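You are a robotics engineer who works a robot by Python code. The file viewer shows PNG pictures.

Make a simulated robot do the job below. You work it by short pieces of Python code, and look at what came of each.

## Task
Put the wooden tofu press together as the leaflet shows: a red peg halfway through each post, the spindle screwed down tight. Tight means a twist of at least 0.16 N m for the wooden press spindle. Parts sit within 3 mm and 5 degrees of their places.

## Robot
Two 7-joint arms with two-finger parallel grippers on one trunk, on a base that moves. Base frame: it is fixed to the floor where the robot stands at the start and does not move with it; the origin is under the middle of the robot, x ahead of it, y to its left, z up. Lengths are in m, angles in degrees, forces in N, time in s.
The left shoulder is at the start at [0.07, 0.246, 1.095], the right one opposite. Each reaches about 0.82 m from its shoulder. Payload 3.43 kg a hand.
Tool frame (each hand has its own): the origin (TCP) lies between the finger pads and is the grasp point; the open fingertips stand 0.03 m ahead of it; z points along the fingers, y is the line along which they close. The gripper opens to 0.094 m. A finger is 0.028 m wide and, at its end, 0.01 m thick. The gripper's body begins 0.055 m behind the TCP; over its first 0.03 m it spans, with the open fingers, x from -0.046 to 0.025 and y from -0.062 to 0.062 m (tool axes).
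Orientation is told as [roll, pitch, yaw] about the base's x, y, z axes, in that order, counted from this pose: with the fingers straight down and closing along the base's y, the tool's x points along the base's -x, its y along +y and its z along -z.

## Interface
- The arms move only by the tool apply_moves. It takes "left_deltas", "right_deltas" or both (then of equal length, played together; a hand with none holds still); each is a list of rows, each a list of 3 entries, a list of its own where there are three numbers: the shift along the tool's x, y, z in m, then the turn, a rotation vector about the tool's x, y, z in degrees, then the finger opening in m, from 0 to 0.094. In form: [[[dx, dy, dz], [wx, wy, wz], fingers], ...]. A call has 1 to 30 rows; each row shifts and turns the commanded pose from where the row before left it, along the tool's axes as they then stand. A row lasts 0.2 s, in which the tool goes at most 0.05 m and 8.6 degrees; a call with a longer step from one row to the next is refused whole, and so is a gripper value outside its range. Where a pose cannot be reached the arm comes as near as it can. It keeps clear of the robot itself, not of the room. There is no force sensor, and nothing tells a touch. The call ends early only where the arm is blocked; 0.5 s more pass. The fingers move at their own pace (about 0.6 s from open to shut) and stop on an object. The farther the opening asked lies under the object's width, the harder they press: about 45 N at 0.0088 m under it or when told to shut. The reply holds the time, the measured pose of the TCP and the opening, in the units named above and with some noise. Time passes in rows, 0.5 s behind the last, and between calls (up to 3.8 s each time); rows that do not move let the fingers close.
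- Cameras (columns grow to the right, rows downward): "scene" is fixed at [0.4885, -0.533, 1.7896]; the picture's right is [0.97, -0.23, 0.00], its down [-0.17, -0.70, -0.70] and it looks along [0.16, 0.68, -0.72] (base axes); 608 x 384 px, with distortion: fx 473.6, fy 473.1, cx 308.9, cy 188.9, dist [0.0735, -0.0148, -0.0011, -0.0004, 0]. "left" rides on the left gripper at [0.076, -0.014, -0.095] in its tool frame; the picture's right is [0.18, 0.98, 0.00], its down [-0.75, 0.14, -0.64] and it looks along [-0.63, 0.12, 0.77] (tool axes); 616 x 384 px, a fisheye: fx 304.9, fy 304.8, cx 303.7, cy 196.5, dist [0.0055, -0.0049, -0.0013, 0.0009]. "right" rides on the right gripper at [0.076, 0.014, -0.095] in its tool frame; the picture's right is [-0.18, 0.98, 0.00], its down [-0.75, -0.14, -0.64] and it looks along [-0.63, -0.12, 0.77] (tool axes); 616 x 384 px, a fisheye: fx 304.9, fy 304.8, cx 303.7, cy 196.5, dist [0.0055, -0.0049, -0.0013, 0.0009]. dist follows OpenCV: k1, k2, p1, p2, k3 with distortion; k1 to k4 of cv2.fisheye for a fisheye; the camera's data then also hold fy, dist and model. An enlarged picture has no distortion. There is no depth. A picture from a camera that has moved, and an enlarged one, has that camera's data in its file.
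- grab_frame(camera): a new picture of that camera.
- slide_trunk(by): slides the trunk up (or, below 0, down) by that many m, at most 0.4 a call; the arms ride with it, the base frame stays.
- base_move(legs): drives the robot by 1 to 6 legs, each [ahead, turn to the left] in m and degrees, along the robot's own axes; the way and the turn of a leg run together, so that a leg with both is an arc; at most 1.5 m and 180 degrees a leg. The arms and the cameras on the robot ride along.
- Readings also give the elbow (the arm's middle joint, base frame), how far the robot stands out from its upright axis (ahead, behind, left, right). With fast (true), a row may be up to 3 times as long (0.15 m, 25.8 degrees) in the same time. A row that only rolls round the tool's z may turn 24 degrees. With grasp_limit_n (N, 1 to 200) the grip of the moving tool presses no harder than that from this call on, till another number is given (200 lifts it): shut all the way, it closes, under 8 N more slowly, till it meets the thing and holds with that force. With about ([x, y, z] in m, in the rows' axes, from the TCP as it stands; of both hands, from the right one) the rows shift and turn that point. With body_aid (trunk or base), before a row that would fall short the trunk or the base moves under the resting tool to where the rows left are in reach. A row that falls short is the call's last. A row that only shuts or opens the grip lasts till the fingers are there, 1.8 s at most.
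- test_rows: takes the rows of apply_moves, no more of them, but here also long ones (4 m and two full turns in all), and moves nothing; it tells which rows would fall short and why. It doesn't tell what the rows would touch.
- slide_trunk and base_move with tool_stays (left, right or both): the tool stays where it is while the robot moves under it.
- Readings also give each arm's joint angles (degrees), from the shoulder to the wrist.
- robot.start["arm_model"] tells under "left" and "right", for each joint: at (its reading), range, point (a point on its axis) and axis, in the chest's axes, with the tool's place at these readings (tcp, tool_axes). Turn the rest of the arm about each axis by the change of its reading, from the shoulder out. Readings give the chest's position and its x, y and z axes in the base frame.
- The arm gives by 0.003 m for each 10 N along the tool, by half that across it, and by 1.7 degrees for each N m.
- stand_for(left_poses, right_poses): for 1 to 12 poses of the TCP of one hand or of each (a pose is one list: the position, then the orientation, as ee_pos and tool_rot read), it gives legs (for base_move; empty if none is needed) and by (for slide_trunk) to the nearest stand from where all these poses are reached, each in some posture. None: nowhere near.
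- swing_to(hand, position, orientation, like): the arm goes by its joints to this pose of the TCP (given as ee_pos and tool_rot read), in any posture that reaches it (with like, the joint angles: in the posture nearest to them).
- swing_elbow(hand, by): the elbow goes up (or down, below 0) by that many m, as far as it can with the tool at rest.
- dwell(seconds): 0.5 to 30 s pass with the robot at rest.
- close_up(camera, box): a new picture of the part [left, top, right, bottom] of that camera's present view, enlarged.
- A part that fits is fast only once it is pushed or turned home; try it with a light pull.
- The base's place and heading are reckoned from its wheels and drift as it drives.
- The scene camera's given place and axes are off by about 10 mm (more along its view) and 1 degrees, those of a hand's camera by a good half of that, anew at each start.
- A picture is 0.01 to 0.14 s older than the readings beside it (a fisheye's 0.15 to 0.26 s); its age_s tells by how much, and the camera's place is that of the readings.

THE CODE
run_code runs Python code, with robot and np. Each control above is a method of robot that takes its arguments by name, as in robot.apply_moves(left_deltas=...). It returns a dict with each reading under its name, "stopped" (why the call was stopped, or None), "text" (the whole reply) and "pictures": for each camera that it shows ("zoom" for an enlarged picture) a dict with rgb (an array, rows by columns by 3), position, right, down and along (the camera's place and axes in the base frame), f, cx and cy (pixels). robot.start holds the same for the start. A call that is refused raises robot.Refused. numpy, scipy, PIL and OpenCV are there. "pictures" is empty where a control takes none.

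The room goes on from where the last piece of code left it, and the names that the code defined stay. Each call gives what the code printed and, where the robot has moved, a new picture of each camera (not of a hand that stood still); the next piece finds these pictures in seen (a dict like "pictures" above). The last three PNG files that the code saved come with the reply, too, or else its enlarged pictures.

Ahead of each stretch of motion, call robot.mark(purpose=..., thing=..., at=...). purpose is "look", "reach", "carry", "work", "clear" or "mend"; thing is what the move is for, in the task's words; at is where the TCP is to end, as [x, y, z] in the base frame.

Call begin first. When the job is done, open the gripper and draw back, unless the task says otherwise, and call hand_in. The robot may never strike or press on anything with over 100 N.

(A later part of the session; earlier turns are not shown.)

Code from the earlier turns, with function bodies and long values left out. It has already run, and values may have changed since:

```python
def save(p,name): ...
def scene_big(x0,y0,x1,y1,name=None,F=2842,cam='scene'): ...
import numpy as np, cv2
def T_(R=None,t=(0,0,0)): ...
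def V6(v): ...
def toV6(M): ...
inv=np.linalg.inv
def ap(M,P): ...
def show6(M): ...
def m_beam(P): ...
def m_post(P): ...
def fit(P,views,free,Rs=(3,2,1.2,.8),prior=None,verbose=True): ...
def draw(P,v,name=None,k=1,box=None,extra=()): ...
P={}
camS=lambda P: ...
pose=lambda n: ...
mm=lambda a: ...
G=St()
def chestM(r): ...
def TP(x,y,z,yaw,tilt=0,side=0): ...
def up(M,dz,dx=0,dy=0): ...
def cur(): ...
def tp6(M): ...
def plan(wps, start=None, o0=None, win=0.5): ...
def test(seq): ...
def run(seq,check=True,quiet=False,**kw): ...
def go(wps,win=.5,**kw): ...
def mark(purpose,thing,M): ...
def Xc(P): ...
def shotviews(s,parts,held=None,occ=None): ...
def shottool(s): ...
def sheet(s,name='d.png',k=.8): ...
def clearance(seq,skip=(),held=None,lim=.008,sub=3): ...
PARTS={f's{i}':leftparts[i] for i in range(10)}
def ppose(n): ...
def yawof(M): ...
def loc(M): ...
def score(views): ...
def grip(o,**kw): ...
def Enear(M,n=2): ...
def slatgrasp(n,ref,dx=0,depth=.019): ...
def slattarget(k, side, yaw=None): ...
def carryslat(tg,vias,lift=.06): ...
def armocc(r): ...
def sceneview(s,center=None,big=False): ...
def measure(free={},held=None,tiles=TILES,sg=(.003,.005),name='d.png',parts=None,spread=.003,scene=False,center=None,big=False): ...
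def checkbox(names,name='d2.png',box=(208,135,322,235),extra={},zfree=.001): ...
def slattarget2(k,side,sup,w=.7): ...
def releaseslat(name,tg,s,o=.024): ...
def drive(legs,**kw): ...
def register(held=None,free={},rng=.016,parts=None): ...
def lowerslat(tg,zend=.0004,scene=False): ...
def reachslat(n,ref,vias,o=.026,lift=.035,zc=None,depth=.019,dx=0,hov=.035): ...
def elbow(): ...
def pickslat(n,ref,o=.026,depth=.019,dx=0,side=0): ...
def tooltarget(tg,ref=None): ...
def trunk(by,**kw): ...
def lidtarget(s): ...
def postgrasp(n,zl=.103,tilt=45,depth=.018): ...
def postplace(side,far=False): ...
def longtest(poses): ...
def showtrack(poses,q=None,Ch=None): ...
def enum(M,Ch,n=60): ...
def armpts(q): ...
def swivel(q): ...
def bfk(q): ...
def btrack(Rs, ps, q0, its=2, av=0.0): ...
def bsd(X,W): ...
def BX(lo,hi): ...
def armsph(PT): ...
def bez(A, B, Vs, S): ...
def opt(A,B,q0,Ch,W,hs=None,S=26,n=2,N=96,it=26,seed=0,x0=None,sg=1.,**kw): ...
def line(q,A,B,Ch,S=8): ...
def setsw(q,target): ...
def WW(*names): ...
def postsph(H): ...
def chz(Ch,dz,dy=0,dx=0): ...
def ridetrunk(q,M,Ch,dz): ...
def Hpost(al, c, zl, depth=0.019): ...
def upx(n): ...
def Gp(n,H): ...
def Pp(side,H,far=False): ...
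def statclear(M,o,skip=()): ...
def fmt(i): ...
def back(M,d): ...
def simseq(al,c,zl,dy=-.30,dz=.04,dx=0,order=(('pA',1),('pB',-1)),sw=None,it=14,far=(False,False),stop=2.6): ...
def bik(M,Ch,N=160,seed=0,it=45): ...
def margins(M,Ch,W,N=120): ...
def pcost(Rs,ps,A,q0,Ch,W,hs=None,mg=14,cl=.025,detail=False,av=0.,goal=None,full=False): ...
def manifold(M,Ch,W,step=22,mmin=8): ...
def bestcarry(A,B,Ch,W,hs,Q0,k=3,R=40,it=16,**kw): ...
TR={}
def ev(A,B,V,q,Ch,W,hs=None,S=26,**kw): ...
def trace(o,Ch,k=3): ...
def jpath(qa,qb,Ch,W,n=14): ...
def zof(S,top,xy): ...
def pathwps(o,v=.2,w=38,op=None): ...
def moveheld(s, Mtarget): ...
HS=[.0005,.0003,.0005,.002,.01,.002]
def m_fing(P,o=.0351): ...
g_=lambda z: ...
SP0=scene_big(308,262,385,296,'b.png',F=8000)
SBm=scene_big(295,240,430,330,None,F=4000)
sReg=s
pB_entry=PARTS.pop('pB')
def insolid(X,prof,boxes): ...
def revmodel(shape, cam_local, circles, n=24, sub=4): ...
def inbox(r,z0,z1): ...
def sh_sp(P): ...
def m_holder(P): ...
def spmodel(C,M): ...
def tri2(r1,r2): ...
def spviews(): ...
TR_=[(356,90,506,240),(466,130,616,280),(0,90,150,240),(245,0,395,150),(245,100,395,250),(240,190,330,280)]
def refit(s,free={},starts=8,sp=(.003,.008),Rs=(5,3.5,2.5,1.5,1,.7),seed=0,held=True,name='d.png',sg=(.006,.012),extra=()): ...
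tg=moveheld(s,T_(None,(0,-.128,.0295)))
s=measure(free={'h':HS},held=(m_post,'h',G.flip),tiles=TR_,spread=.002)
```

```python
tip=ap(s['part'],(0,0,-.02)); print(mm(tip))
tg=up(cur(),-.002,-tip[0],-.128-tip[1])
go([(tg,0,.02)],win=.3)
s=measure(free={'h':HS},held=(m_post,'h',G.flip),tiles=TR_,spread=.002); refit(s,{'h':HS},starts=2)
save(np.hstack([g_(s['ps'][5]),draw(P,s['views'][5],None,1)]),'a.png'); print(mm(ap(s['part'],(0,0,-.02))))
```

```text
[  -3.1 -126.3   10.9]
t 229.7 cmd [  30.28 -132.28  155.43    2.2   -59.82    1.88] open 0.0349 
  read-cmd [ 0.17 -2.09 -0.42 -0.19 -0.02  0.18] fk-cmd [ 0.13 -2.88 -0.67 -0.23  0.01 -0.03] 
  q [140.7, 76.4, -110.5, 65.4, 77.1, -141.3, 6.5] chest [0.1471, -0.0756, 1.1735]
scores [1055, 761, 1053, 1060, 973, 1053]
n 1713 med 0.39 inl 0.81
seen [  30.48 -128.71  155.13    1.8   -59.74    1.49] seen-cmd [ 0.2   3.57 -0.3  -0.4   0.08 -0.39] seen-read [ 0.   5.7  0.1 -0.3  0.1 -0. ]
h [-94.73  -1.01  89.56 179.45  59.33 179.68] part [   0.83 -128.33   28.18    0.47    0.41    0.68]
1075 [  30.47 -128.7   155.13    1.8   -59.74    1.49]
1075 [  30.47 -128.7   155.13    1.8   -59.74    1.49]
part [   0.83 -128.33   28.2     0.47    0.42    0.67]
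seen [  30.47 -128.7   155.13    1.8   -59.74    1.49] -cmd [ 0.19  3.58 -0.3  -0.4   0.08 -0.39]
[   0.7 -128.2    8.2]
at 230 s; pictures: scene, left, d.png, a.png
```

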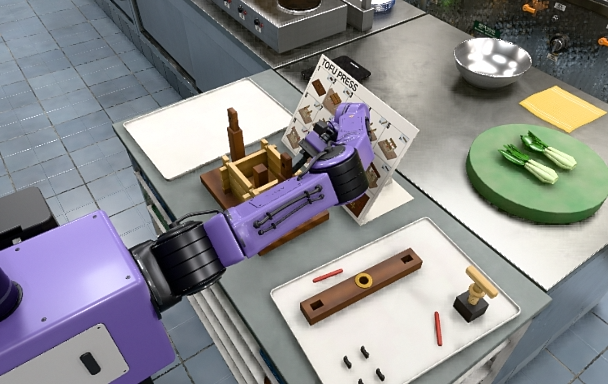

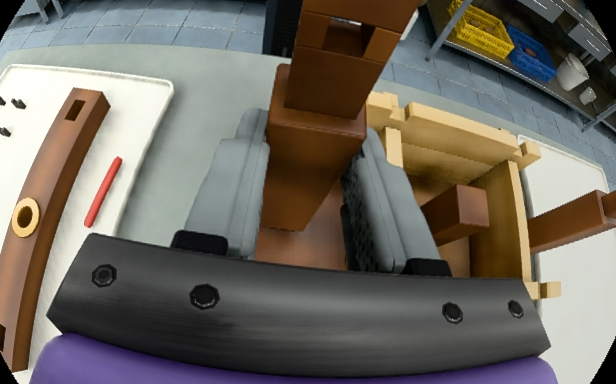

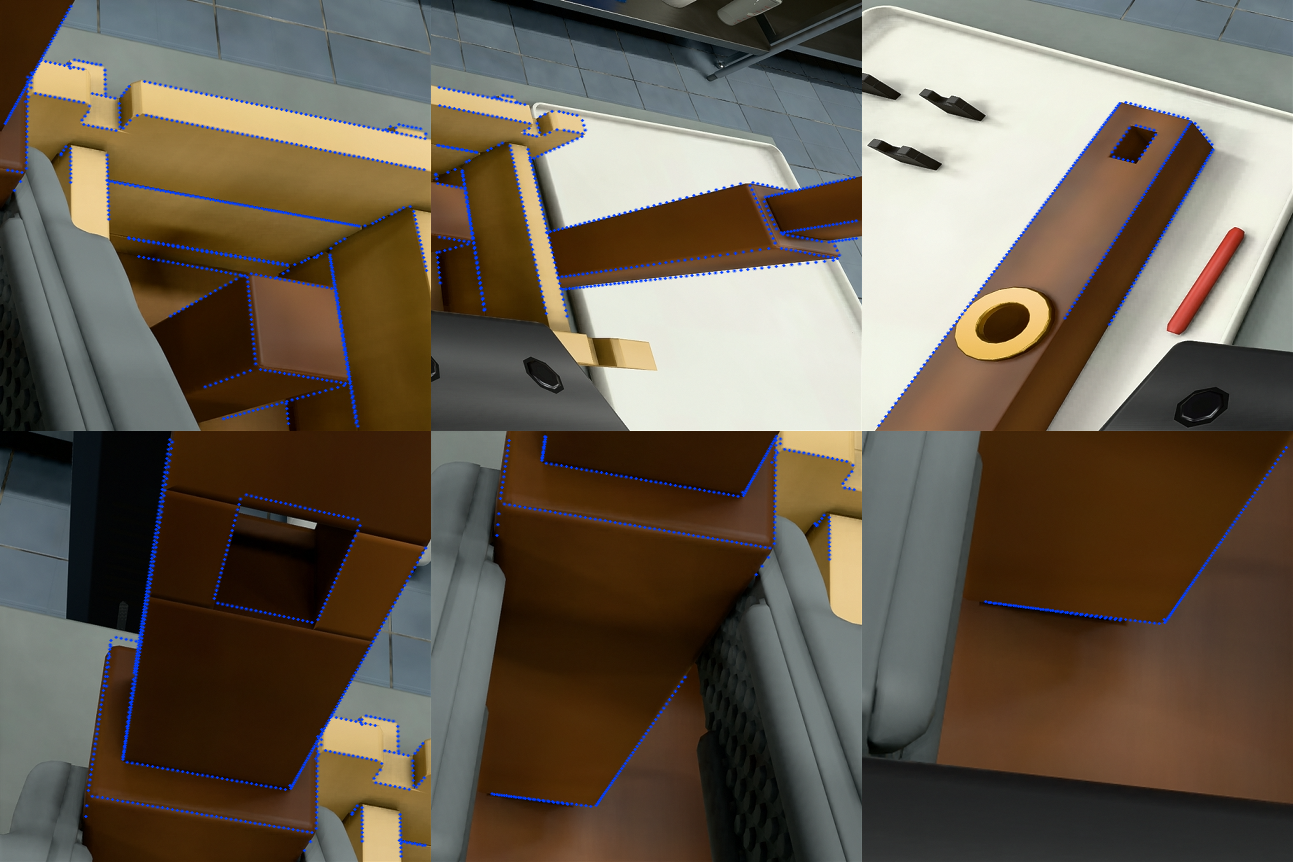

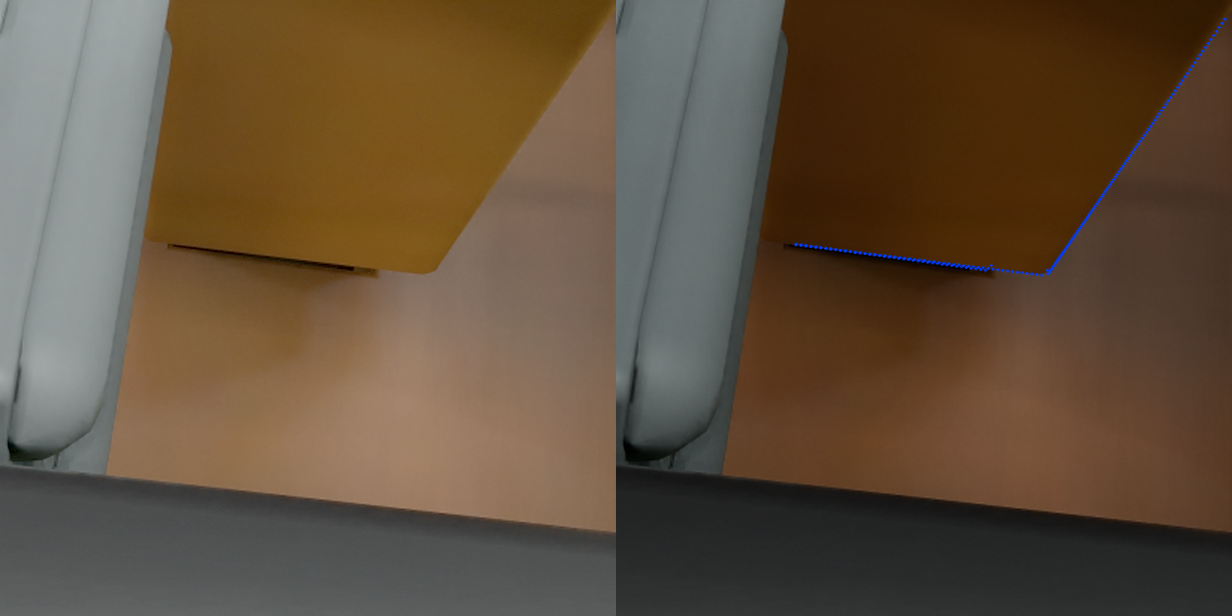

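```python
K0=cur()
go([(up(K0,-.008,-.0004,.0001),0,.025),(up(K0,-.0275,-.0009,.0005),0,.025)],win=.4); print(show6(chestM(G.r)))
s=measure(free={'h':HS},held=(m_post,'h',G.flip),tiles=TR_,spread=.002); refit(s,{'h':HS},starts=2)
```

```text
t 231.5 cmd [  29.38 -131.78  127.93    2.2   -59.82    1.88] open 0.0349 
  read-cmd [-0.21 -2.01  1.08 -0.44 -0.13  0.12] fk-cmd [ 0.82 -2.52  0.92 -0.42 -0.25  0.13] 
  q [140.9, 78.9, -108.2, 63.8, 75.4, -138.0, 6.3] chest [0.1473, -0.0759, 1.1735]
[ 147.3   -75.9  1173.5    -0.03    0.02  -69.24]
scores [947, 704, 925, 948, 948, 1022]
n 1746 med 0.5 inl 0.82
seen [  29.5  -128.6   131.68    1.59  -59.62    1.31] seen-cmd [ 0.12  3.18  3.75 -0.61  0.2  -0.57] seen-read [0.3 5.2 2.7 0.  0.1 0.3]
h [-94.72  -1.    89.55 179.49  59.33 179.72] part [   0.14 -128.38    4.67    0.39    0.29    0.61]
1029 [  29.48 -128.57  131.67    1.59  -59.61    1.3 ]
1029 [  29.48 -128.57  131.67    1.59  -59.61    1.3 ]
part [   0.11 -128.35    4.62    0.39    0.28    0.61]
seen [  29.48 -128.57  131.67    1.59  -59.61    1.3 ] -cmd [ 0.1   3.21  3.74 -0.61  0.21 -0.58]
at 232 s; pictures: scene, left, d.png
```

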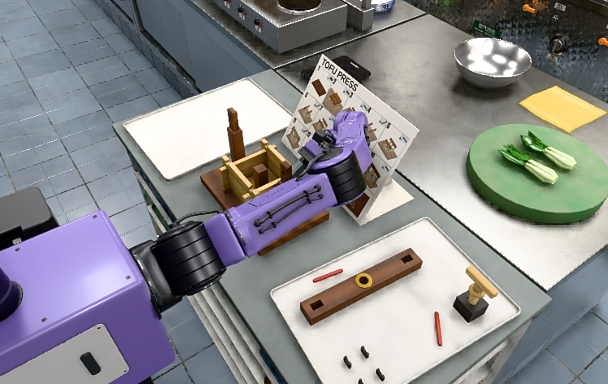

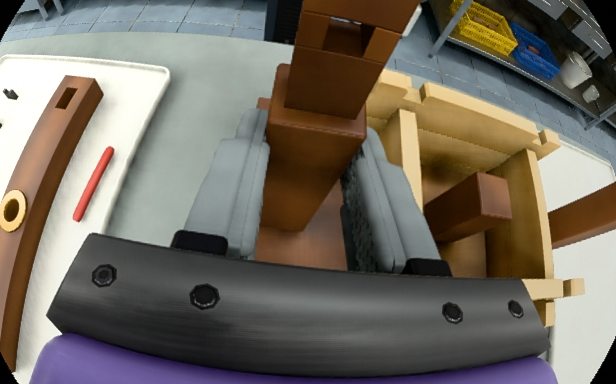

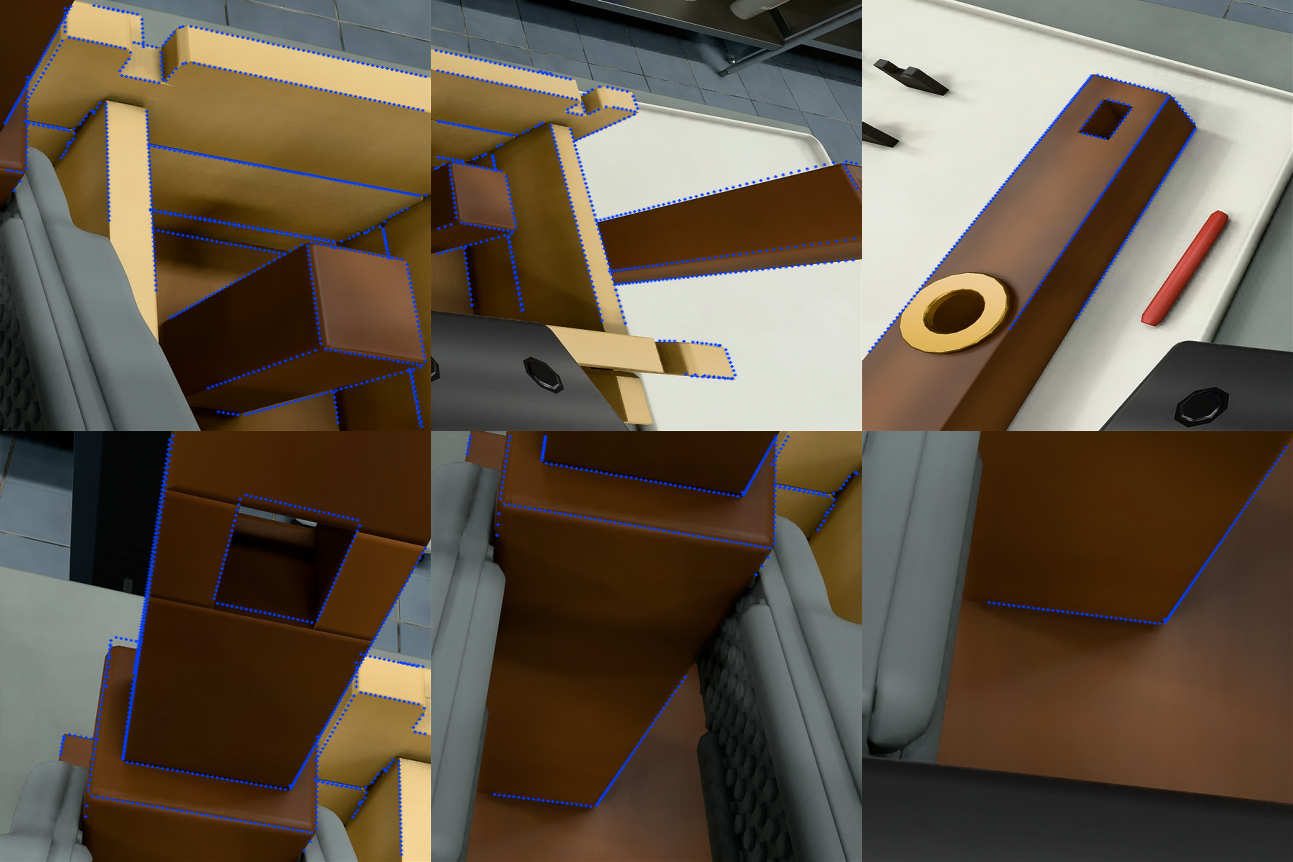

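```python
tg=up(cur(),-.005); mark('work','post',tg)
try: go([(tg,0,.012)],win=.2)
except RuntimeError as e: print(e)
print(show6(chestM(G.r)))
s=measure(free={'h':HS},held=(m_post,'h',G.flip),tiles=TR_,spread=.002); refit(s,{'h':HS},starts=2)
S=scene_big(262,135,310,185,None,F=8000); Mp=s['part']
save(draw(P,dict(p=S,cam=camS,parts=[(m_post,lambda P:T_(None,(0,-.128,0)))]+[PARTS[n] for n in PARTS if n not in('Bm',)]),None,1),'b.png')
```

```text
t 232.2 cmd [  29.38 -131.78  122.93    2.2   -59.82    1.88] open 0.0349 
  read-cmd [-0.5  -2.23  6.18 -0.38 -0.23  0.13] fk-cmd [-0.93 -2.24  5.67 -0.41 -0.3   0.11] 
  q [140.9, 79.1, -108.1, 63.5, 75.5, -138.1, 6.5] chest [0.1448, -0.0766, 1.1735]
[ 144.8   -76.6  1173.5     0.05    0.04  -69.23]
scores [667, 704, 583, 619, 926, 627]
n 1605 med 0.44 inl 0.81
seen [  28.6  -128.19  128.82    1.62  -59.5     1.51] seen-cmd [-0.78  3.59  5.89 -0.58  0.32 -0.37] seen-read [-0.3  5.8 -0.3 -0.   0.1  0.4]
h [-94.76  -0.99  89.56 179.51  59.35 179.74] part [  -0.5  -127.65    1.72    0.5     0.16    0.46]
1019 [  29.48 -128.27  129.66    1.41  -59.61    1.1 ]
1019 [  29.48 -128.27  129.66    1.41  -59.61    1.1 ]
part [   0.14 -128.27    2.59    0.29    0.26    0.6 ]
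seen [  29.48 -128.27  129.66    1.41  -59.61    1.1 ] -cmd [ 0.1   3.51  6.73 -0.79  0.21 -0.78]
at 232 s; pictures: scene, d.png, b.png
```

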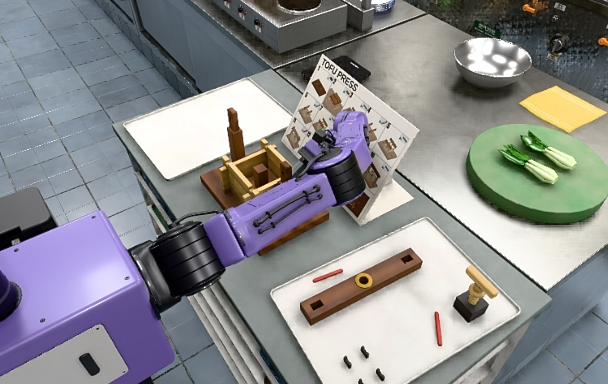

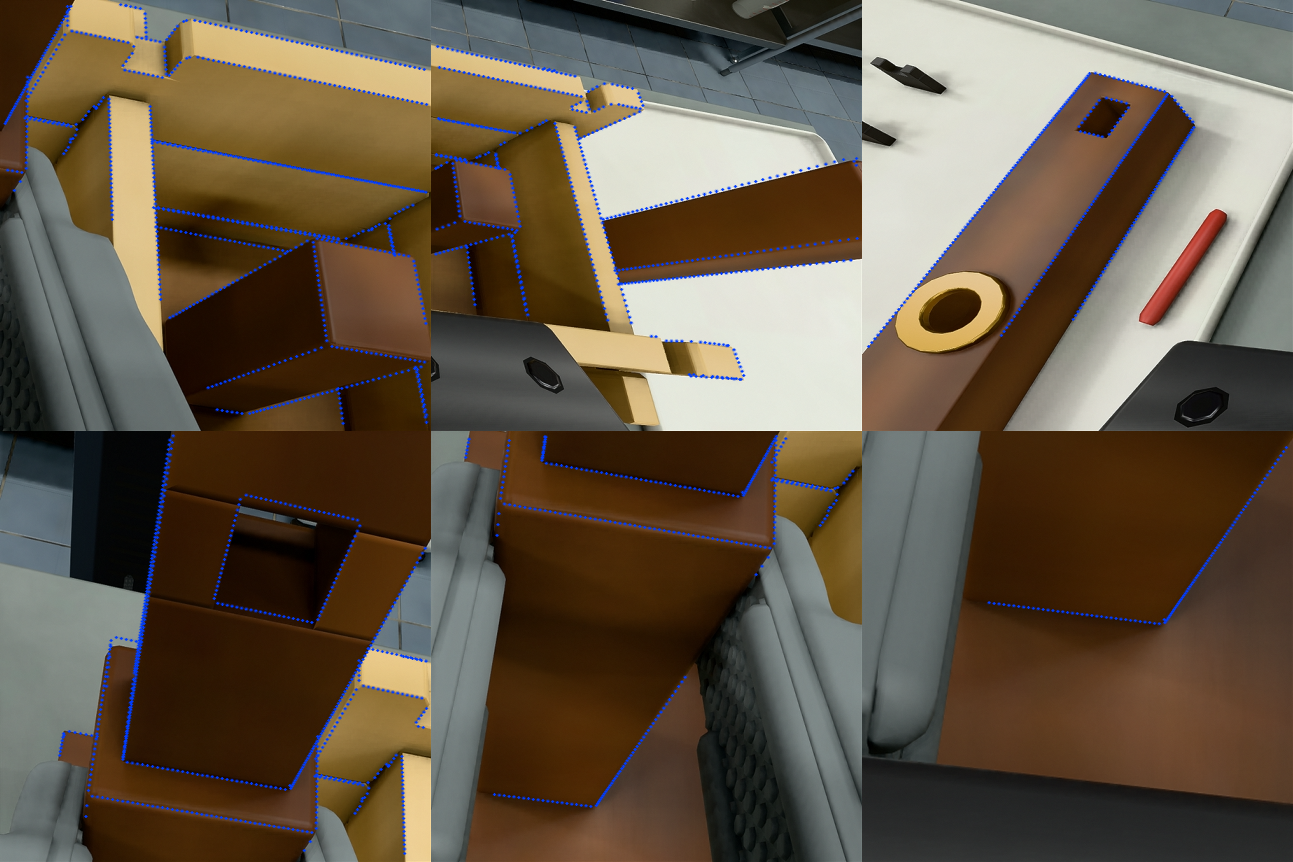

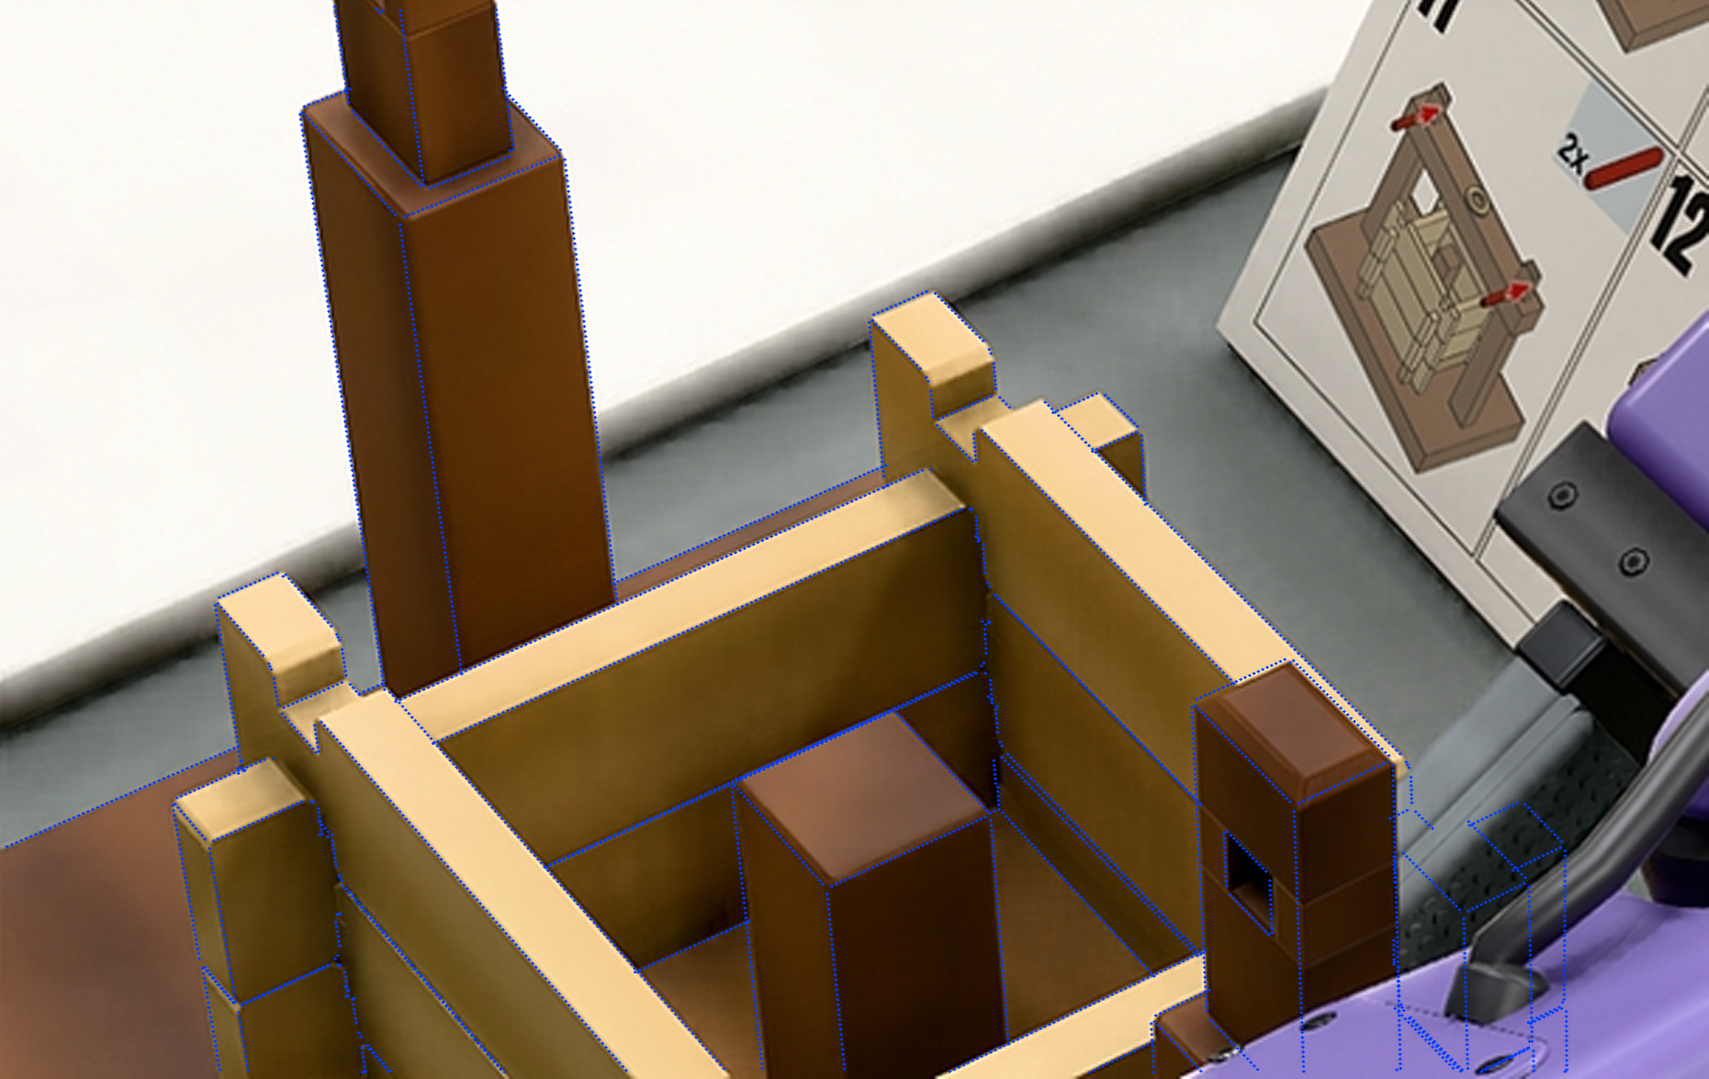

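```python
Kp=up(cur(),-.0025)
try: go([(Kp,0,.012)],win=.2,quiet=True)
except RuntimeError as e: print(e)
s=measure(free={'h':HS},held=(m_post,'h',G.flip),tiles=TR_,spread=.002); refit(s,{'h':HS},starts=2)
go([(up(Kp,.0122),0,.02)],win=.2); print(show6(chestM(G.r)))
s=measure(free={'h':HS},held=(m_post,'h',G.flip),tiles=TR_,spread=.002); refit(s,{'h':HS},starts=2)
```

```text
scores [577, 706, 487, 593, 524, 520]
n 1321 med 0.44 inl 0.81
seen [  29.23 -133.36  128.93    1.51  -59.75    1.59] seen-cmd [-0.15 -1.58  8.5  -0.69  0.07 -0.29] seen-read [ 0.4  0.5 -0.1  0.1 -0.1  0.5]
h [-94.76  -0.99  89.58 179.52  59.35 179.75] part [  -0.44 -132.65    1.95    0.53    0.41    0.27]
1016 [  29.55 -128.26  129.61    1.27  -59.65    1.05]
775 [  29.   -128.78  128.2     1.65  -59.83    1.66]
part [   0.11 -128.26    2.57    0.26    0.31    0.49]
seen [  29.55 -128.26  129.61    1.27  -59.65    1.05] -cmd [ 0.17  3.52  9.18 -0.93  0.17 -0.83]
t 234.0 cmd [  29.38 -131.78  132.63    2.2   -59.82    1.88] open 0.0349 
  read-cmd [-0.29 -3.69  0.28 -0.33 -0.33  0.24] fk-cmd [-1.05 -2.51  0.44 -0.22 -0.32  0.21] 
  q [140.5, 78.3, -108.2, 64.6, 75.2, -137.8, 5.9] chest [0.1467, -0.0761, 1.1741]
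[ 146.7   -76.1  1174.1    -0.02    0.02  -69.23]
scores [620, 665, 605, 567, 598, 699]
n 1242 med 0.37 inl 0.89
seen [  22.18 -128.08  130.95    1.61  -59.6     1.21] seen-cmd [-7.2   3.7  -1.68 -0.59  0.22 -0.67] seen-read [-6.9  7.4 -2.  -0.2 -0.1  0. ]
h [-94.87  -1.    89.55 179.51  59.42 179.77] part [  -7.07 -128.      3.8     0.33    0.19    0.69]
711 [  22.07 -128.08  130.94    1.59  -59.61    1.21]
1023 [  29.35 -128.26  131.18    1.54  -59.63    1.16]
part [   0.04 -128.24    4.02    0.29    0.21    0.66]
seen [  29.35 -128.26  131.18    1.54  -59.63    1.16] -cmd [-0.03  3.52 -1.45 -0.66  0.19 -0.72]
at 234 s; pictures: scene, left, d.png
```

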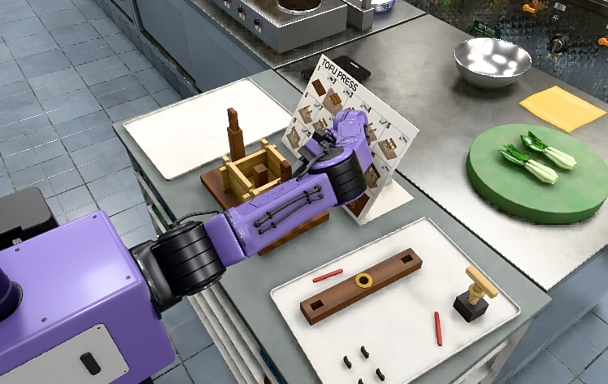

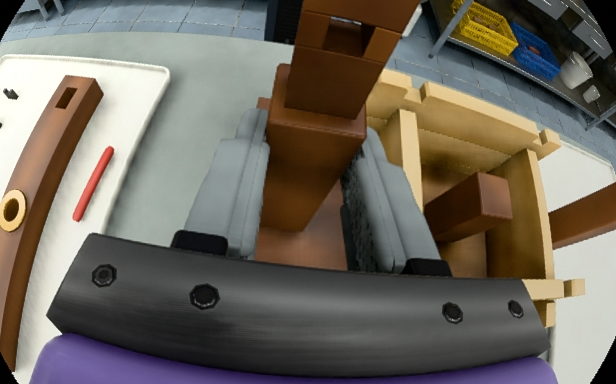

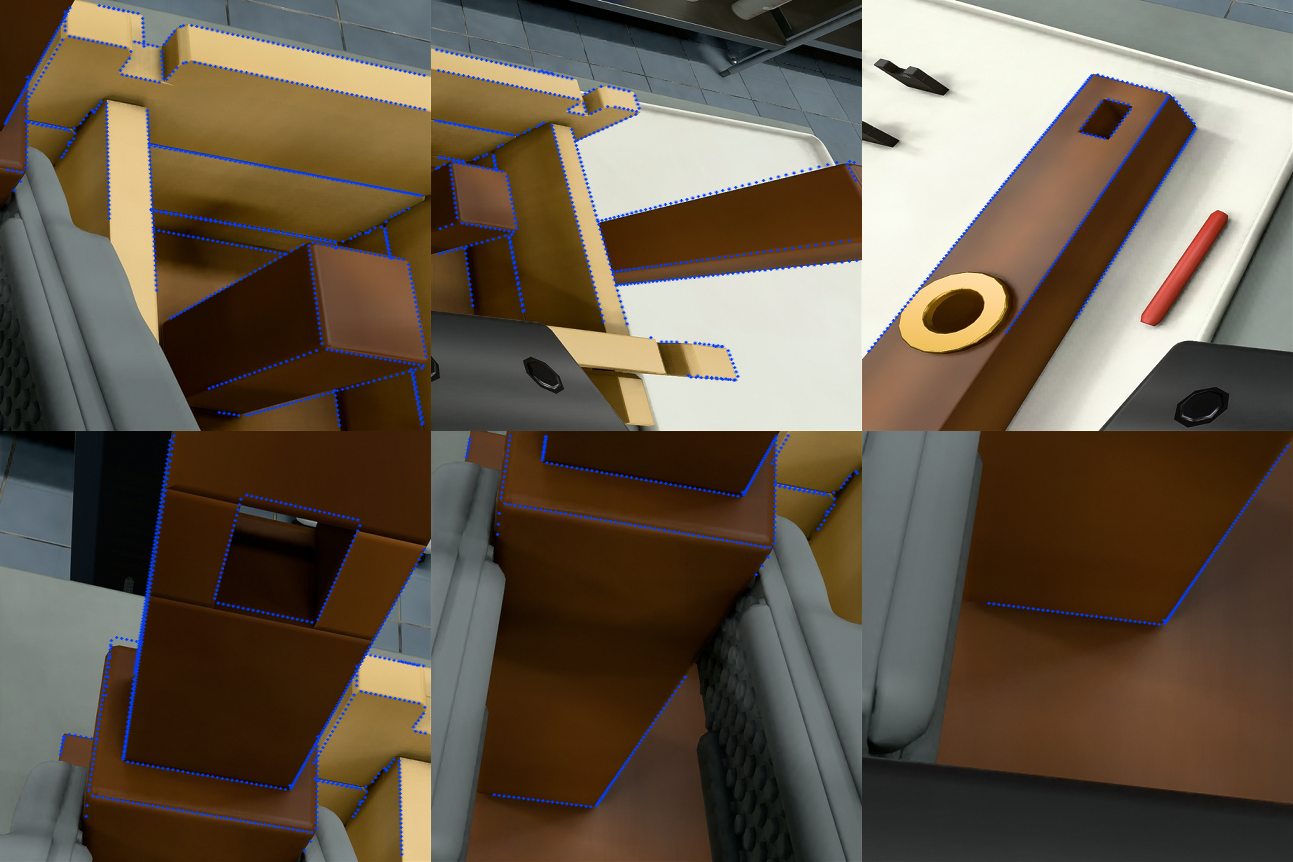

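```python
P['pR']=toV6(T_(None,(0,-.128,0))); PARTS['pR']=(m_post,pose('pR'))
qn=np.array(G.r['left_joint angles']); ChN=G.ST@chestM(G.r)
N0=up(cur(),-.0035)
MB=ppose('Bm'); print(show6(MB),P['beam'])
cB=ap(MB,(0,0,P['beam'][2])); gBm=TP(cB[0],cB[1],cB[2]+.010,yawof(MB)); print(tp6(gBm),statclear(gBm,.066,['Bm']))
hovBm=up(gBm,.04)
A=TP(.068,-.1315,.143,2,-55); qa=line(qn,cur(),A,ChN); print(qa.round())
o3=opt(A,hovBm,qa,ChN,WW('L','R','Bm'),it=14,N=60,sg=.3,av=.08,mg=10,cl=.035); print(fmt(o3['info'])); trace(o3,ChN)
seq=plan([(A,.05,.09,30)]+[(M,.05 if i<8 else .066,.2,38) for i,M in enumerate(o3['poses'])],start=N0,o0=.05,win=.5)
K0=G.K.copy(); G.hw=0; G.K=inv(G.ST)@N0; clearance(seq,lim=.03); G.K=K0
hsBm=np.array([(x,0,.025,.028) for x in (-.135,-.09,-.045,.045,.09,.135)])
for yaw in (90,-90):
    B=TP(0,0,.2075+.012+.0295+.010,yaw); V0=np.zeros((2,6)); V0[0,2]=.08
    o=opt(hovBm,B,o3['Q'][-1],ChN,WW('L','R'),hsBm,it=14,N=60,sg=.4,av=.08,mg=10,cl=.035,x0=V0); print(yaw,fmt(o['info']),round(swivel(o['Q'][-1]))); TR['bm',yaw]=o
```

```text
[  43.13 -385.45  -25.02    0.      0.     -5.29] [0.3154 0.0476 0.0295 0.0274 0.0173 0.128 ]
[  43.13 -385.45   14.47   -5.29   -0.      0.  ] {'table': np.float64(9.3)}
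[ 143.   84. -118.   52.   97. -153.   19.]
c=1.03 len=0.27 rot=64.0 dq=158.0 m=[28, 49, 32, 31, 71, 20, 137] E=0.0 arm=49.0 hand=30.0 self=11.0 q=[120, 26, -74, 119, 93, -62, -35] j6=62.0
      [71, -157, 137, -10, -44, -9] [139, 74, -110, 65, 83, -131, -5] sw 60 elb [ -31.1 -369.4  370.3]
      [73, -184, 131, -15, -33, -13] [137, 67, -106, 75, 82, -118, -19] sw 58 elb [ -39.7 -397.2  393.3]
      [72, -212, 122, -16, -26, -14] [135, 61, -103, 84, 82, -109, -26] sw 56 elb [ -50.  -420.9  409.8]
      [69, -240, 111, -14, -21, -12] [132, 55, -98, 91, 82, -101, -29] sw 55 elb [ -62.2 -445.1  421.4]
      [64, -270, 99, -10, -18, -9] [129, 49, -93, 98, 82, -93, -29] sw 54 elb [ -77.3 -471.5  428.8]
      [58, -301, 86, -7, -15, -5] [126, 43, -88, 104, 83, -85, -29] sw 53 elb [ -96.2 -499.2  433.3]
      [52, -333, 74, -5, -10, -2] [123, 37, -83, 110, 85, -77, -29] sw 53 elb [-119.1 -525.7  436.6]
      [47, -364, 62, -5, -4, -1] [121, 30, -78, 115, 89, -68, -32] sw 53 elb [-145.1 -548.7  440. ]
rows 15 clear {('grip', 'E0'): (15.5, 2), ('grip', 'pR'): (3.2, 2), ('grip', 'Bm'): (21.7, 14)}
90 c=6.85 len=0.56 rot=107.0 dq=208.0 m=[-10, 23, -13, 14, 65, 74, 132] E=0.0 arm=178.0 hand=26.0 self=59.0 q=[180, 48, -160, 90, 73, -90, 40] j6=53.0 46
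-90 c=6.73 len=0.56 rot=94.0 dq=180.0 m=[-11, 43, -12, 29, 72, 73, 33] E=0.0 arm=155.0 hand=27.0 self=107.0 q=[181, 45, -159, 90, 68, -88, -139] j6=64.0 42
at 234 s; pictures: none, as the robot has not moved
```

```python
A=TP(.078,-.1315,.150,2,-50); qa=line(qn,cur(),A,ChN); print(qa.round())
o3=opt(A,hovBm,qa,ChN,WW('L','R','Bm'),it=12,N=60,sg=.2,av=.08,mg=10,cl=.035,x0=o3['V']*.7); print(fmt(o3['info']))
seq=plan([(A,.05,.10,30)]+[(M,.05 if i<8 else .066,.2,38) for i,M in enumerate(o3['poses'])],start=N0,o0=.05,win=.5)
K0=G.K.copy(); G.hw=0; G.K=inv(G.ST)@N0; clearance(seq,lim=.03); G.K=K0
print(test([(N0,0)]+seq))
ChU=up(ChN,.08); qg=line(o3['Q'][-1],hovBm,gBm,ChN)
for yaw in (90,-90):
    B=TP(0,0,.259,yaw); V0=np.zeros((2,6)); V0[0,2]=.06
    o=opt(up(gBm,.08),B,qg,ChU,WW('L','R'),hsBm,it=14,N=60,sg=.4,av=.15,mg=8,cl=.035,x0=V0); print(yaw,fmt(o['info']),round(swivel(o['Q'][-1]))); TR['bm',yaw]=o; trace(o,ChU,4)
```

```text
[ 143.   82. -120.   53.   97. -148.   14.]
c=0.97 len=0.27 rot=56.0 dq=151.0 m=[29, 48, 31, 31, 70, 24, 137] E=0.0 arm=61.0 hand=30.0 self=14.0 q=[119, 25, -74, 119, 94, -63, -35] j6=63.0
rows 15 clear {('grip', 'E0'): (14.3, 3), ('grip', 'pR'): (3.5, 2), ('grip', 'Bm'): (21.8, 14)}
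every row is in reach
90 c=1.43 len=0.47 rot=120.0 dq=177.0 m=[36, 53, 10, 34, 40, 49, 134] E=0.0 arm=180.0 hand=24.0 self=20.0 q=[134, 84, -137, 94, 124, -115, 38] j6=59.0 89
      [38, -328, 127, 7, -5, 11] [112, 30, -75, 115, 87, -65, -19] sw 60 elb [-145.3 -565.4  484.9]
      [40, -272, 174, 20, -8, 21] [109, 34, -82, 110, 78, -76, -2] sw 67 elb [-128.5 -555.8  472. ]
      [46, -216, 231, 33, -9, 30] [109, 42, -91, 102, 72, -90, 12] sw 72 elb [ -98.6 -526.5  466.5]
      [48, -158, 280, 45, -7, 35] [112, 52, -102, 93, 73, -101, 22] sw 76 elb [ -68.6 -482.8  465.9]
      [39, -97, 296, 60, -1, 28] [118, 63, -114, 90, 82, -105, 29] sw 80 elb [ -46.7 -433.2  464.5]
      [15, -33, 277, 79, 3, 11] [128, 75, -128, 93, 104, -107, 32] sw 84 elb [ -31.6 -373.5  450.8]
-90 c=1.36 len=0.51 rot=92.0 dq=183.0 m=[37, 55, 11, 17, 40, 49, 30] E=0.0 arm=93.0 hand=25.0 self=117.0 q=[133, 84, -136, 94, 124, -115, -142] j6=59.0 90
      [17, -339, 108, -19, 5, -8] [124, 37, -77, 124, 108, -66, -72] sw 51 elb [-118.2 -524.9  516.3]
      [-20, -289, 141, -33, 10, -12] [127, 42, -90, 130, 111, -81, -93] sw 55 elb [-100.9 -499.2  522.2]
      [-63, -233, 195, -46, 11, -12] [127, 45, -105, 133, 107, -96, -107] sw 62 elb [ -89.1 -484.1  518.8]
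      [-91, -171, 248, -58, 8, -10] [125, 53, -119, 129, 103, -107, -121] sw 70 elb [ -68.4 -458.2  503.1]
      [-82, -104, 275, -71, 5, -7] [127, 64, -128, 119, 106, -113, -133] sw 77 elb [ -45.7 -414.4  481.6]
      [-33, -35, 269, -84, 2, -2] [132, 77, -134, 103, 116, -114, -141] sw 84 elb [ -30.4 -362.7  449. ]
at 234 s; pictures: scene
```

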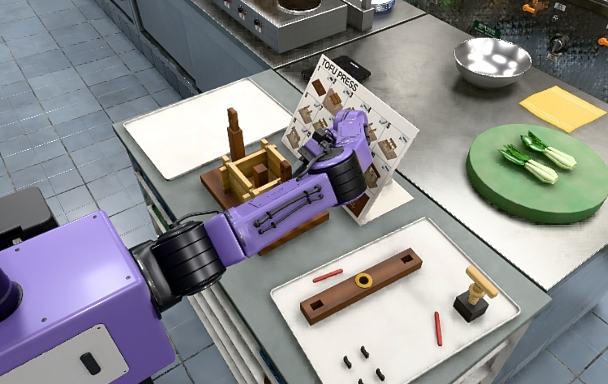

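```python
G.ST=up(G.ST,0,0,.0032); G.E=np.eye(4)
N0=up(cur(),-.0035); A=TP(.078,-.128,.150,2,-50)
seq=plan([(A,.05,.10,30)]+[(M,.05 if i<8 else .066,.2,38) for i,M in enumerate(o3['poses'])],start=N0,o0=.05,win=.5)
K0=G.K.copy(); G.hw=0; G.K=inv(G.ST)@N0; clearance(seq,lim=.03); G.K=K0
mark('clear','post',A)
run([(N0,0),(N0,0)],quiet=True); grip(.05); G.hw=0
mark('reach','beam',gBm)
run(seq); print(elbow())
s=measure(free={'Bm':[.0015,.0015,.0003,.002,.002,.005]},spread=.003)
SR=scene_big(215,100,330,235,None,F=5000)
v=dict(p=SR,cam=camS,parts=[PARTS[n] for n in PARTS if n!='Bm'])
save(draw(P,v,None,1),'b.png')
```

```text
rows 15 clear {('grip', 'D0'): (27.3, 0), ('grip', 'E0'): (12.3, 3), ('grip', 'pR'): (6.8, 2), ('grip', 'Bm'): (21.8, 14)}
grip 0.0501 None t 235.5
t 239.7 cmd [  43.13 -385.45   54.47   -5.29    0.      0.  ] open 0.0661 
  read-cmd [ 0.04 -0.59 -0.46  0.3  -0.03 -0.05] fk-cmd [ 0.79 -1.68 -0.04  0.28 -0.07 -0.15] 
  q [118.0, 24.6, -74.0, 118.4, 94.9, -63.4, -34.2] chest [0.1465, -0.076, 1.1742]
[-169.9 -562.7  430.5]
scores [386, 392, 408, 393, 395, 6]
n 390 med 0.05 inl 1.0
seen [  43.24 -384.17   54.19   -5.35   -0.02    0.03] seen-cmd [ 0.11  1.28 -0.28 -0.06 -0.02  0.03] seen-read [ 0.1  1.9  0.2 -0.  -0.  -0.3]
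Bm [  43.1  -385.77  -24.5     0.     -0.     -5.22]
at 240 s; pictures: scene, left, d.png, b.png
```

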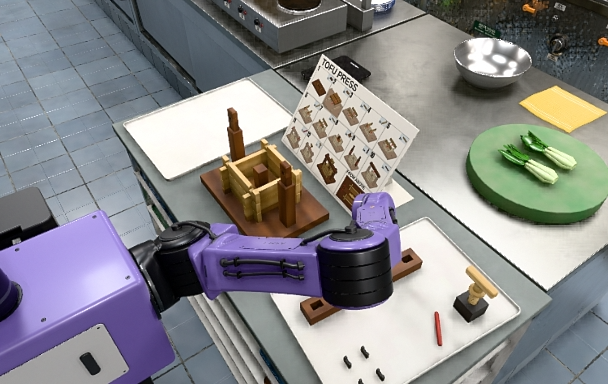

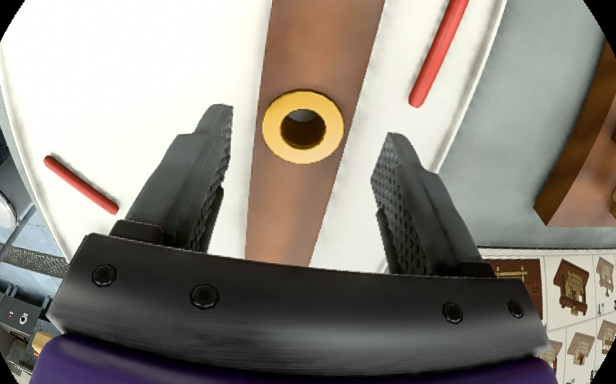

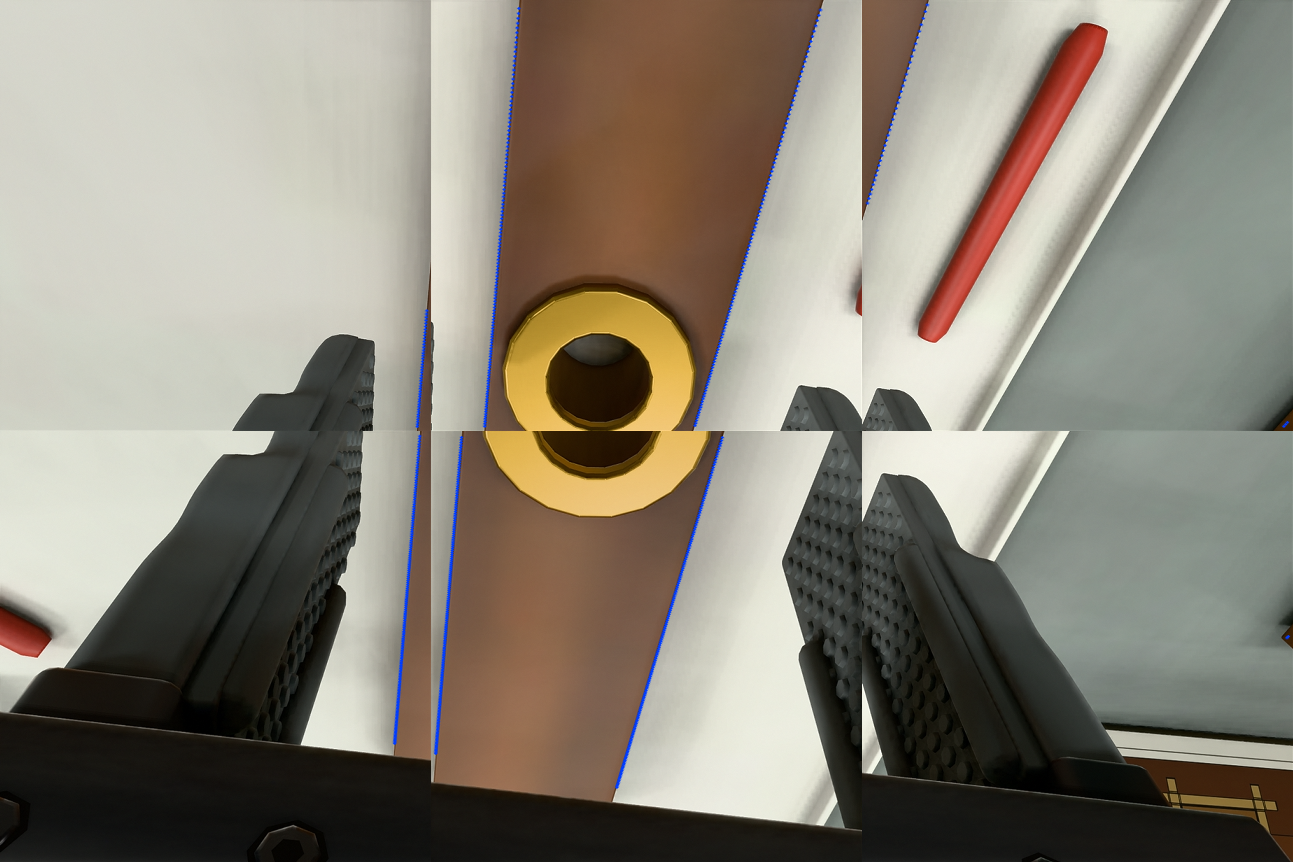

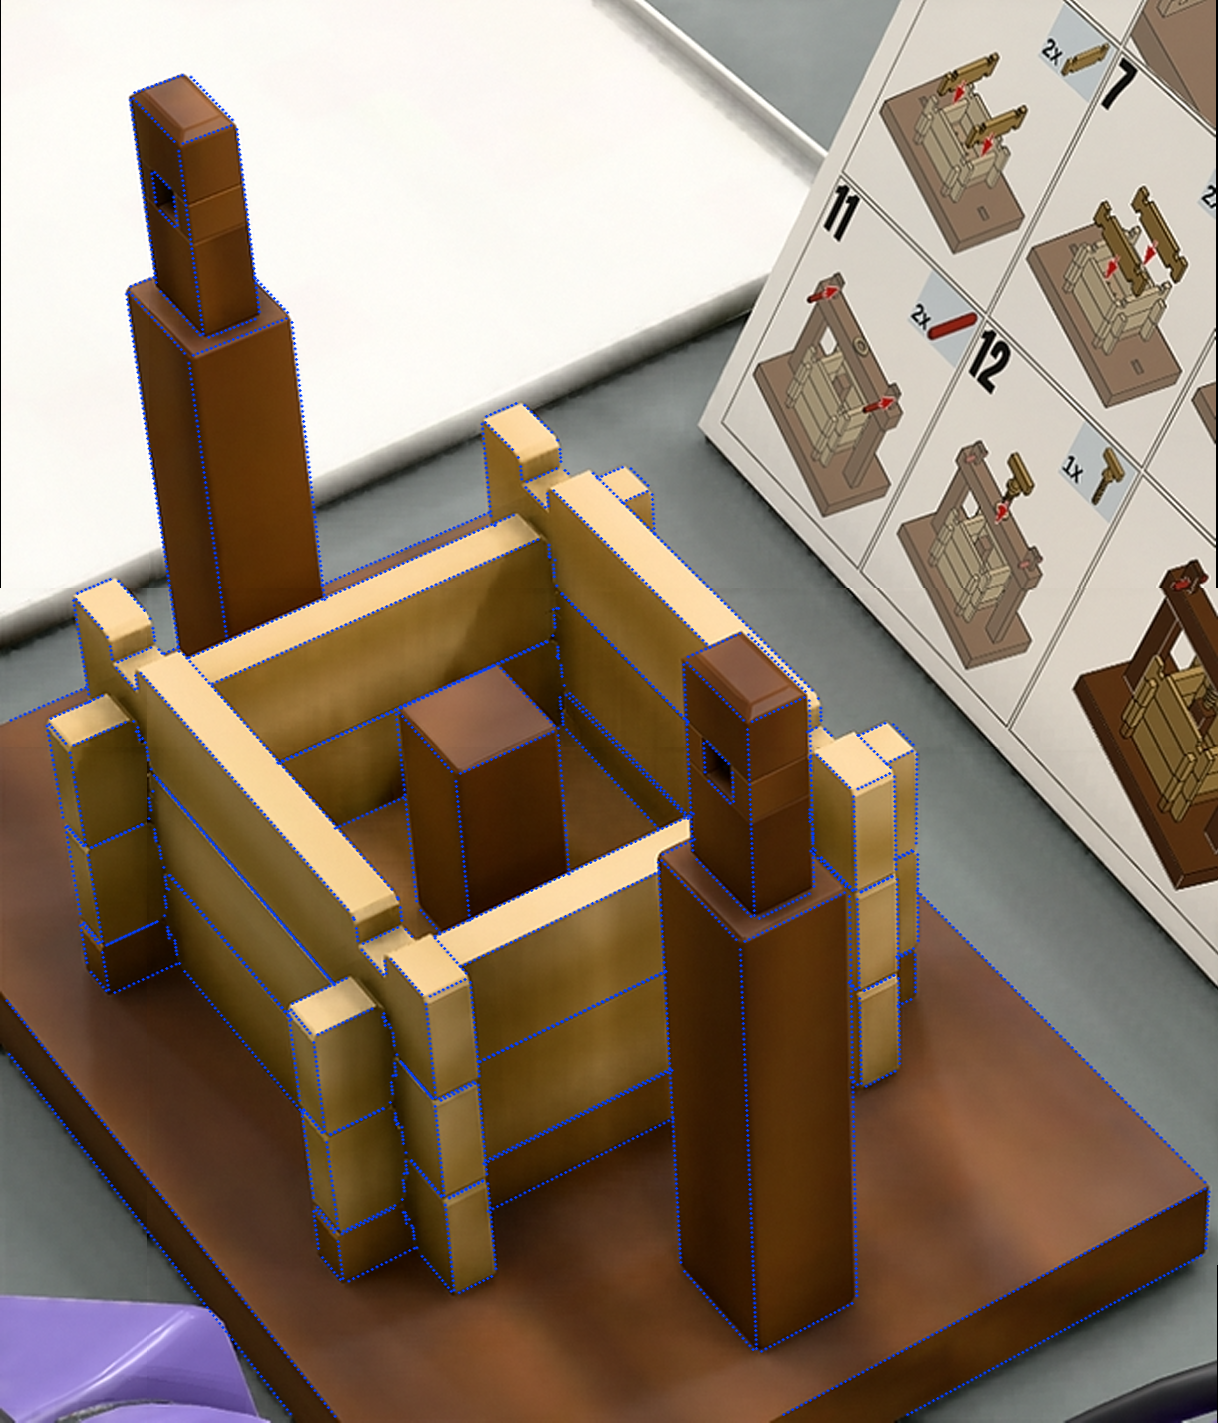

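```python
def circE(r,z,n=20,ph=0):
    a=np.linspace(0,2*np.pi,n+1)+ph; Q=np.c_[r*np.cos(a),r*np.sin(a),np.full(n+1,z)]; return [(Q[k],Q[k+1]) for k in range(n)]
def m_beam2(P):
    E,B=m_beam(P); Ro,Ri,hn=P['nut']; H=P['beam'][2]
    return np.array(list(E)+circE(Ro,H+hn)+circE(Ri,H+hn)),np.array(list(B)+inbox(Ro,H,H+hn))
P['nut']=np.array([.021,.0117,.0025]); PARTS['Bm']=(m_beam2,PARTS['Bm'][1]); sHovBm=s
vsn=[dict(p=SP0,cam=camS,parts=[PARTS['Bm']]),dict(p=SBm,cam=camS,parts=[PARTS['Bm']])]+shotviews(sReg,[PARTS['Bm'],pB_entry][:1])[:2]+shotviews(s,[PARTS['Bm']])
sd,O=fit(P,vsn,{'nut':[.001,.001,.001],s['key']:[.003]*3+[.003]*3,'Bm':[.001,.001,.0002,0,0,.003]},Rs=(2.5,1.5,1,.6)); print(P['nut'],show6(ppose('Bm')),tp6(shottool(s)),tp6(cur()))
save(np.hstack([draw(P,vsn[0],None,1.5,box=(1140,620,1550,1030)),draw(P,s['views'][1],None,1)[:615]]),'a.png')
```

```text
n 1698 med 0.3 inl 0.96
[0.0204 0.0115 0.0028] [  43.05 -385.45  -25.02    0.     -0.     -5.3 ] [  41.91 -383.77   54.24   -5.43   -0.02    0.06] [  43.13 -385.45   54.47   -5.29    0.      0.  ]
at 240 s; pictures: a.png
```

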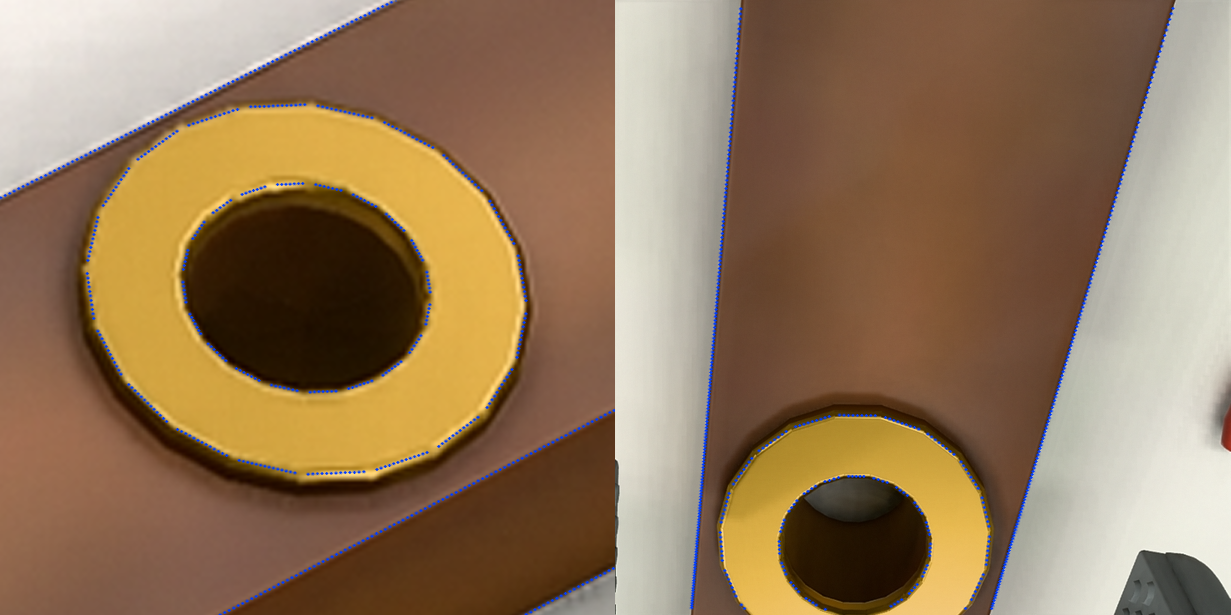

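```python
Mt=shottool(s); G.E=Mt@inv(cur())
MB=ppose('Bm'); cB=ap(MB,(0,0,P['beam'][2])); gBm=TP(cB[0],cB[1],cB[2]+.0095,yawof(MB))
tg=loc(gBm); print(tp6(tg))
go([(tg,.066,.07)],win=.4)
TB=[(225,0,385,130),(225,70,385,230),(225,160,385,280),(400,0,520,120),(0,100,150,250),(466,60,616,210)]
s=measure(free={},tiles=TB,spread=.002); print(show6(inv(MB)@shottool(s)))
```

```text
[  42.58 -387.25   14.17   -5.44    0.01    0.06]
t 241.0 cmd [  42.58 -387.25   14.17   -5.44    0.01    0.06] open 0.0661 
  read-cmd [-0.26 -0.81  0.64  0.24 -0.01  0.1 ] fk-cmd [ 0.4  -1.1   0.13  0.32 -0.01  0.15] 
  q [115.6, 28.8, -67.8, 116.1, 97.2, -57.8, -37.7] chest [0.1465, -0.076, 1.1742]
scores [733, 852, 734, 734, 734, 734]
n 1004 med 0.16 inl 0.96
seen [  41.2  -386.22   18.17   -5.44   -0.01    0.32] seen-cmd [-1.38  1.03  4.    0.   -0.02  0.26] seen-read [-1.1  1.8  3.4 -0.1 -0.   0. ]
[ -1.77  -0.93  43.19 179.68  -0.01 179.86]
at 241 s; pictures: scene, left, d.png
```

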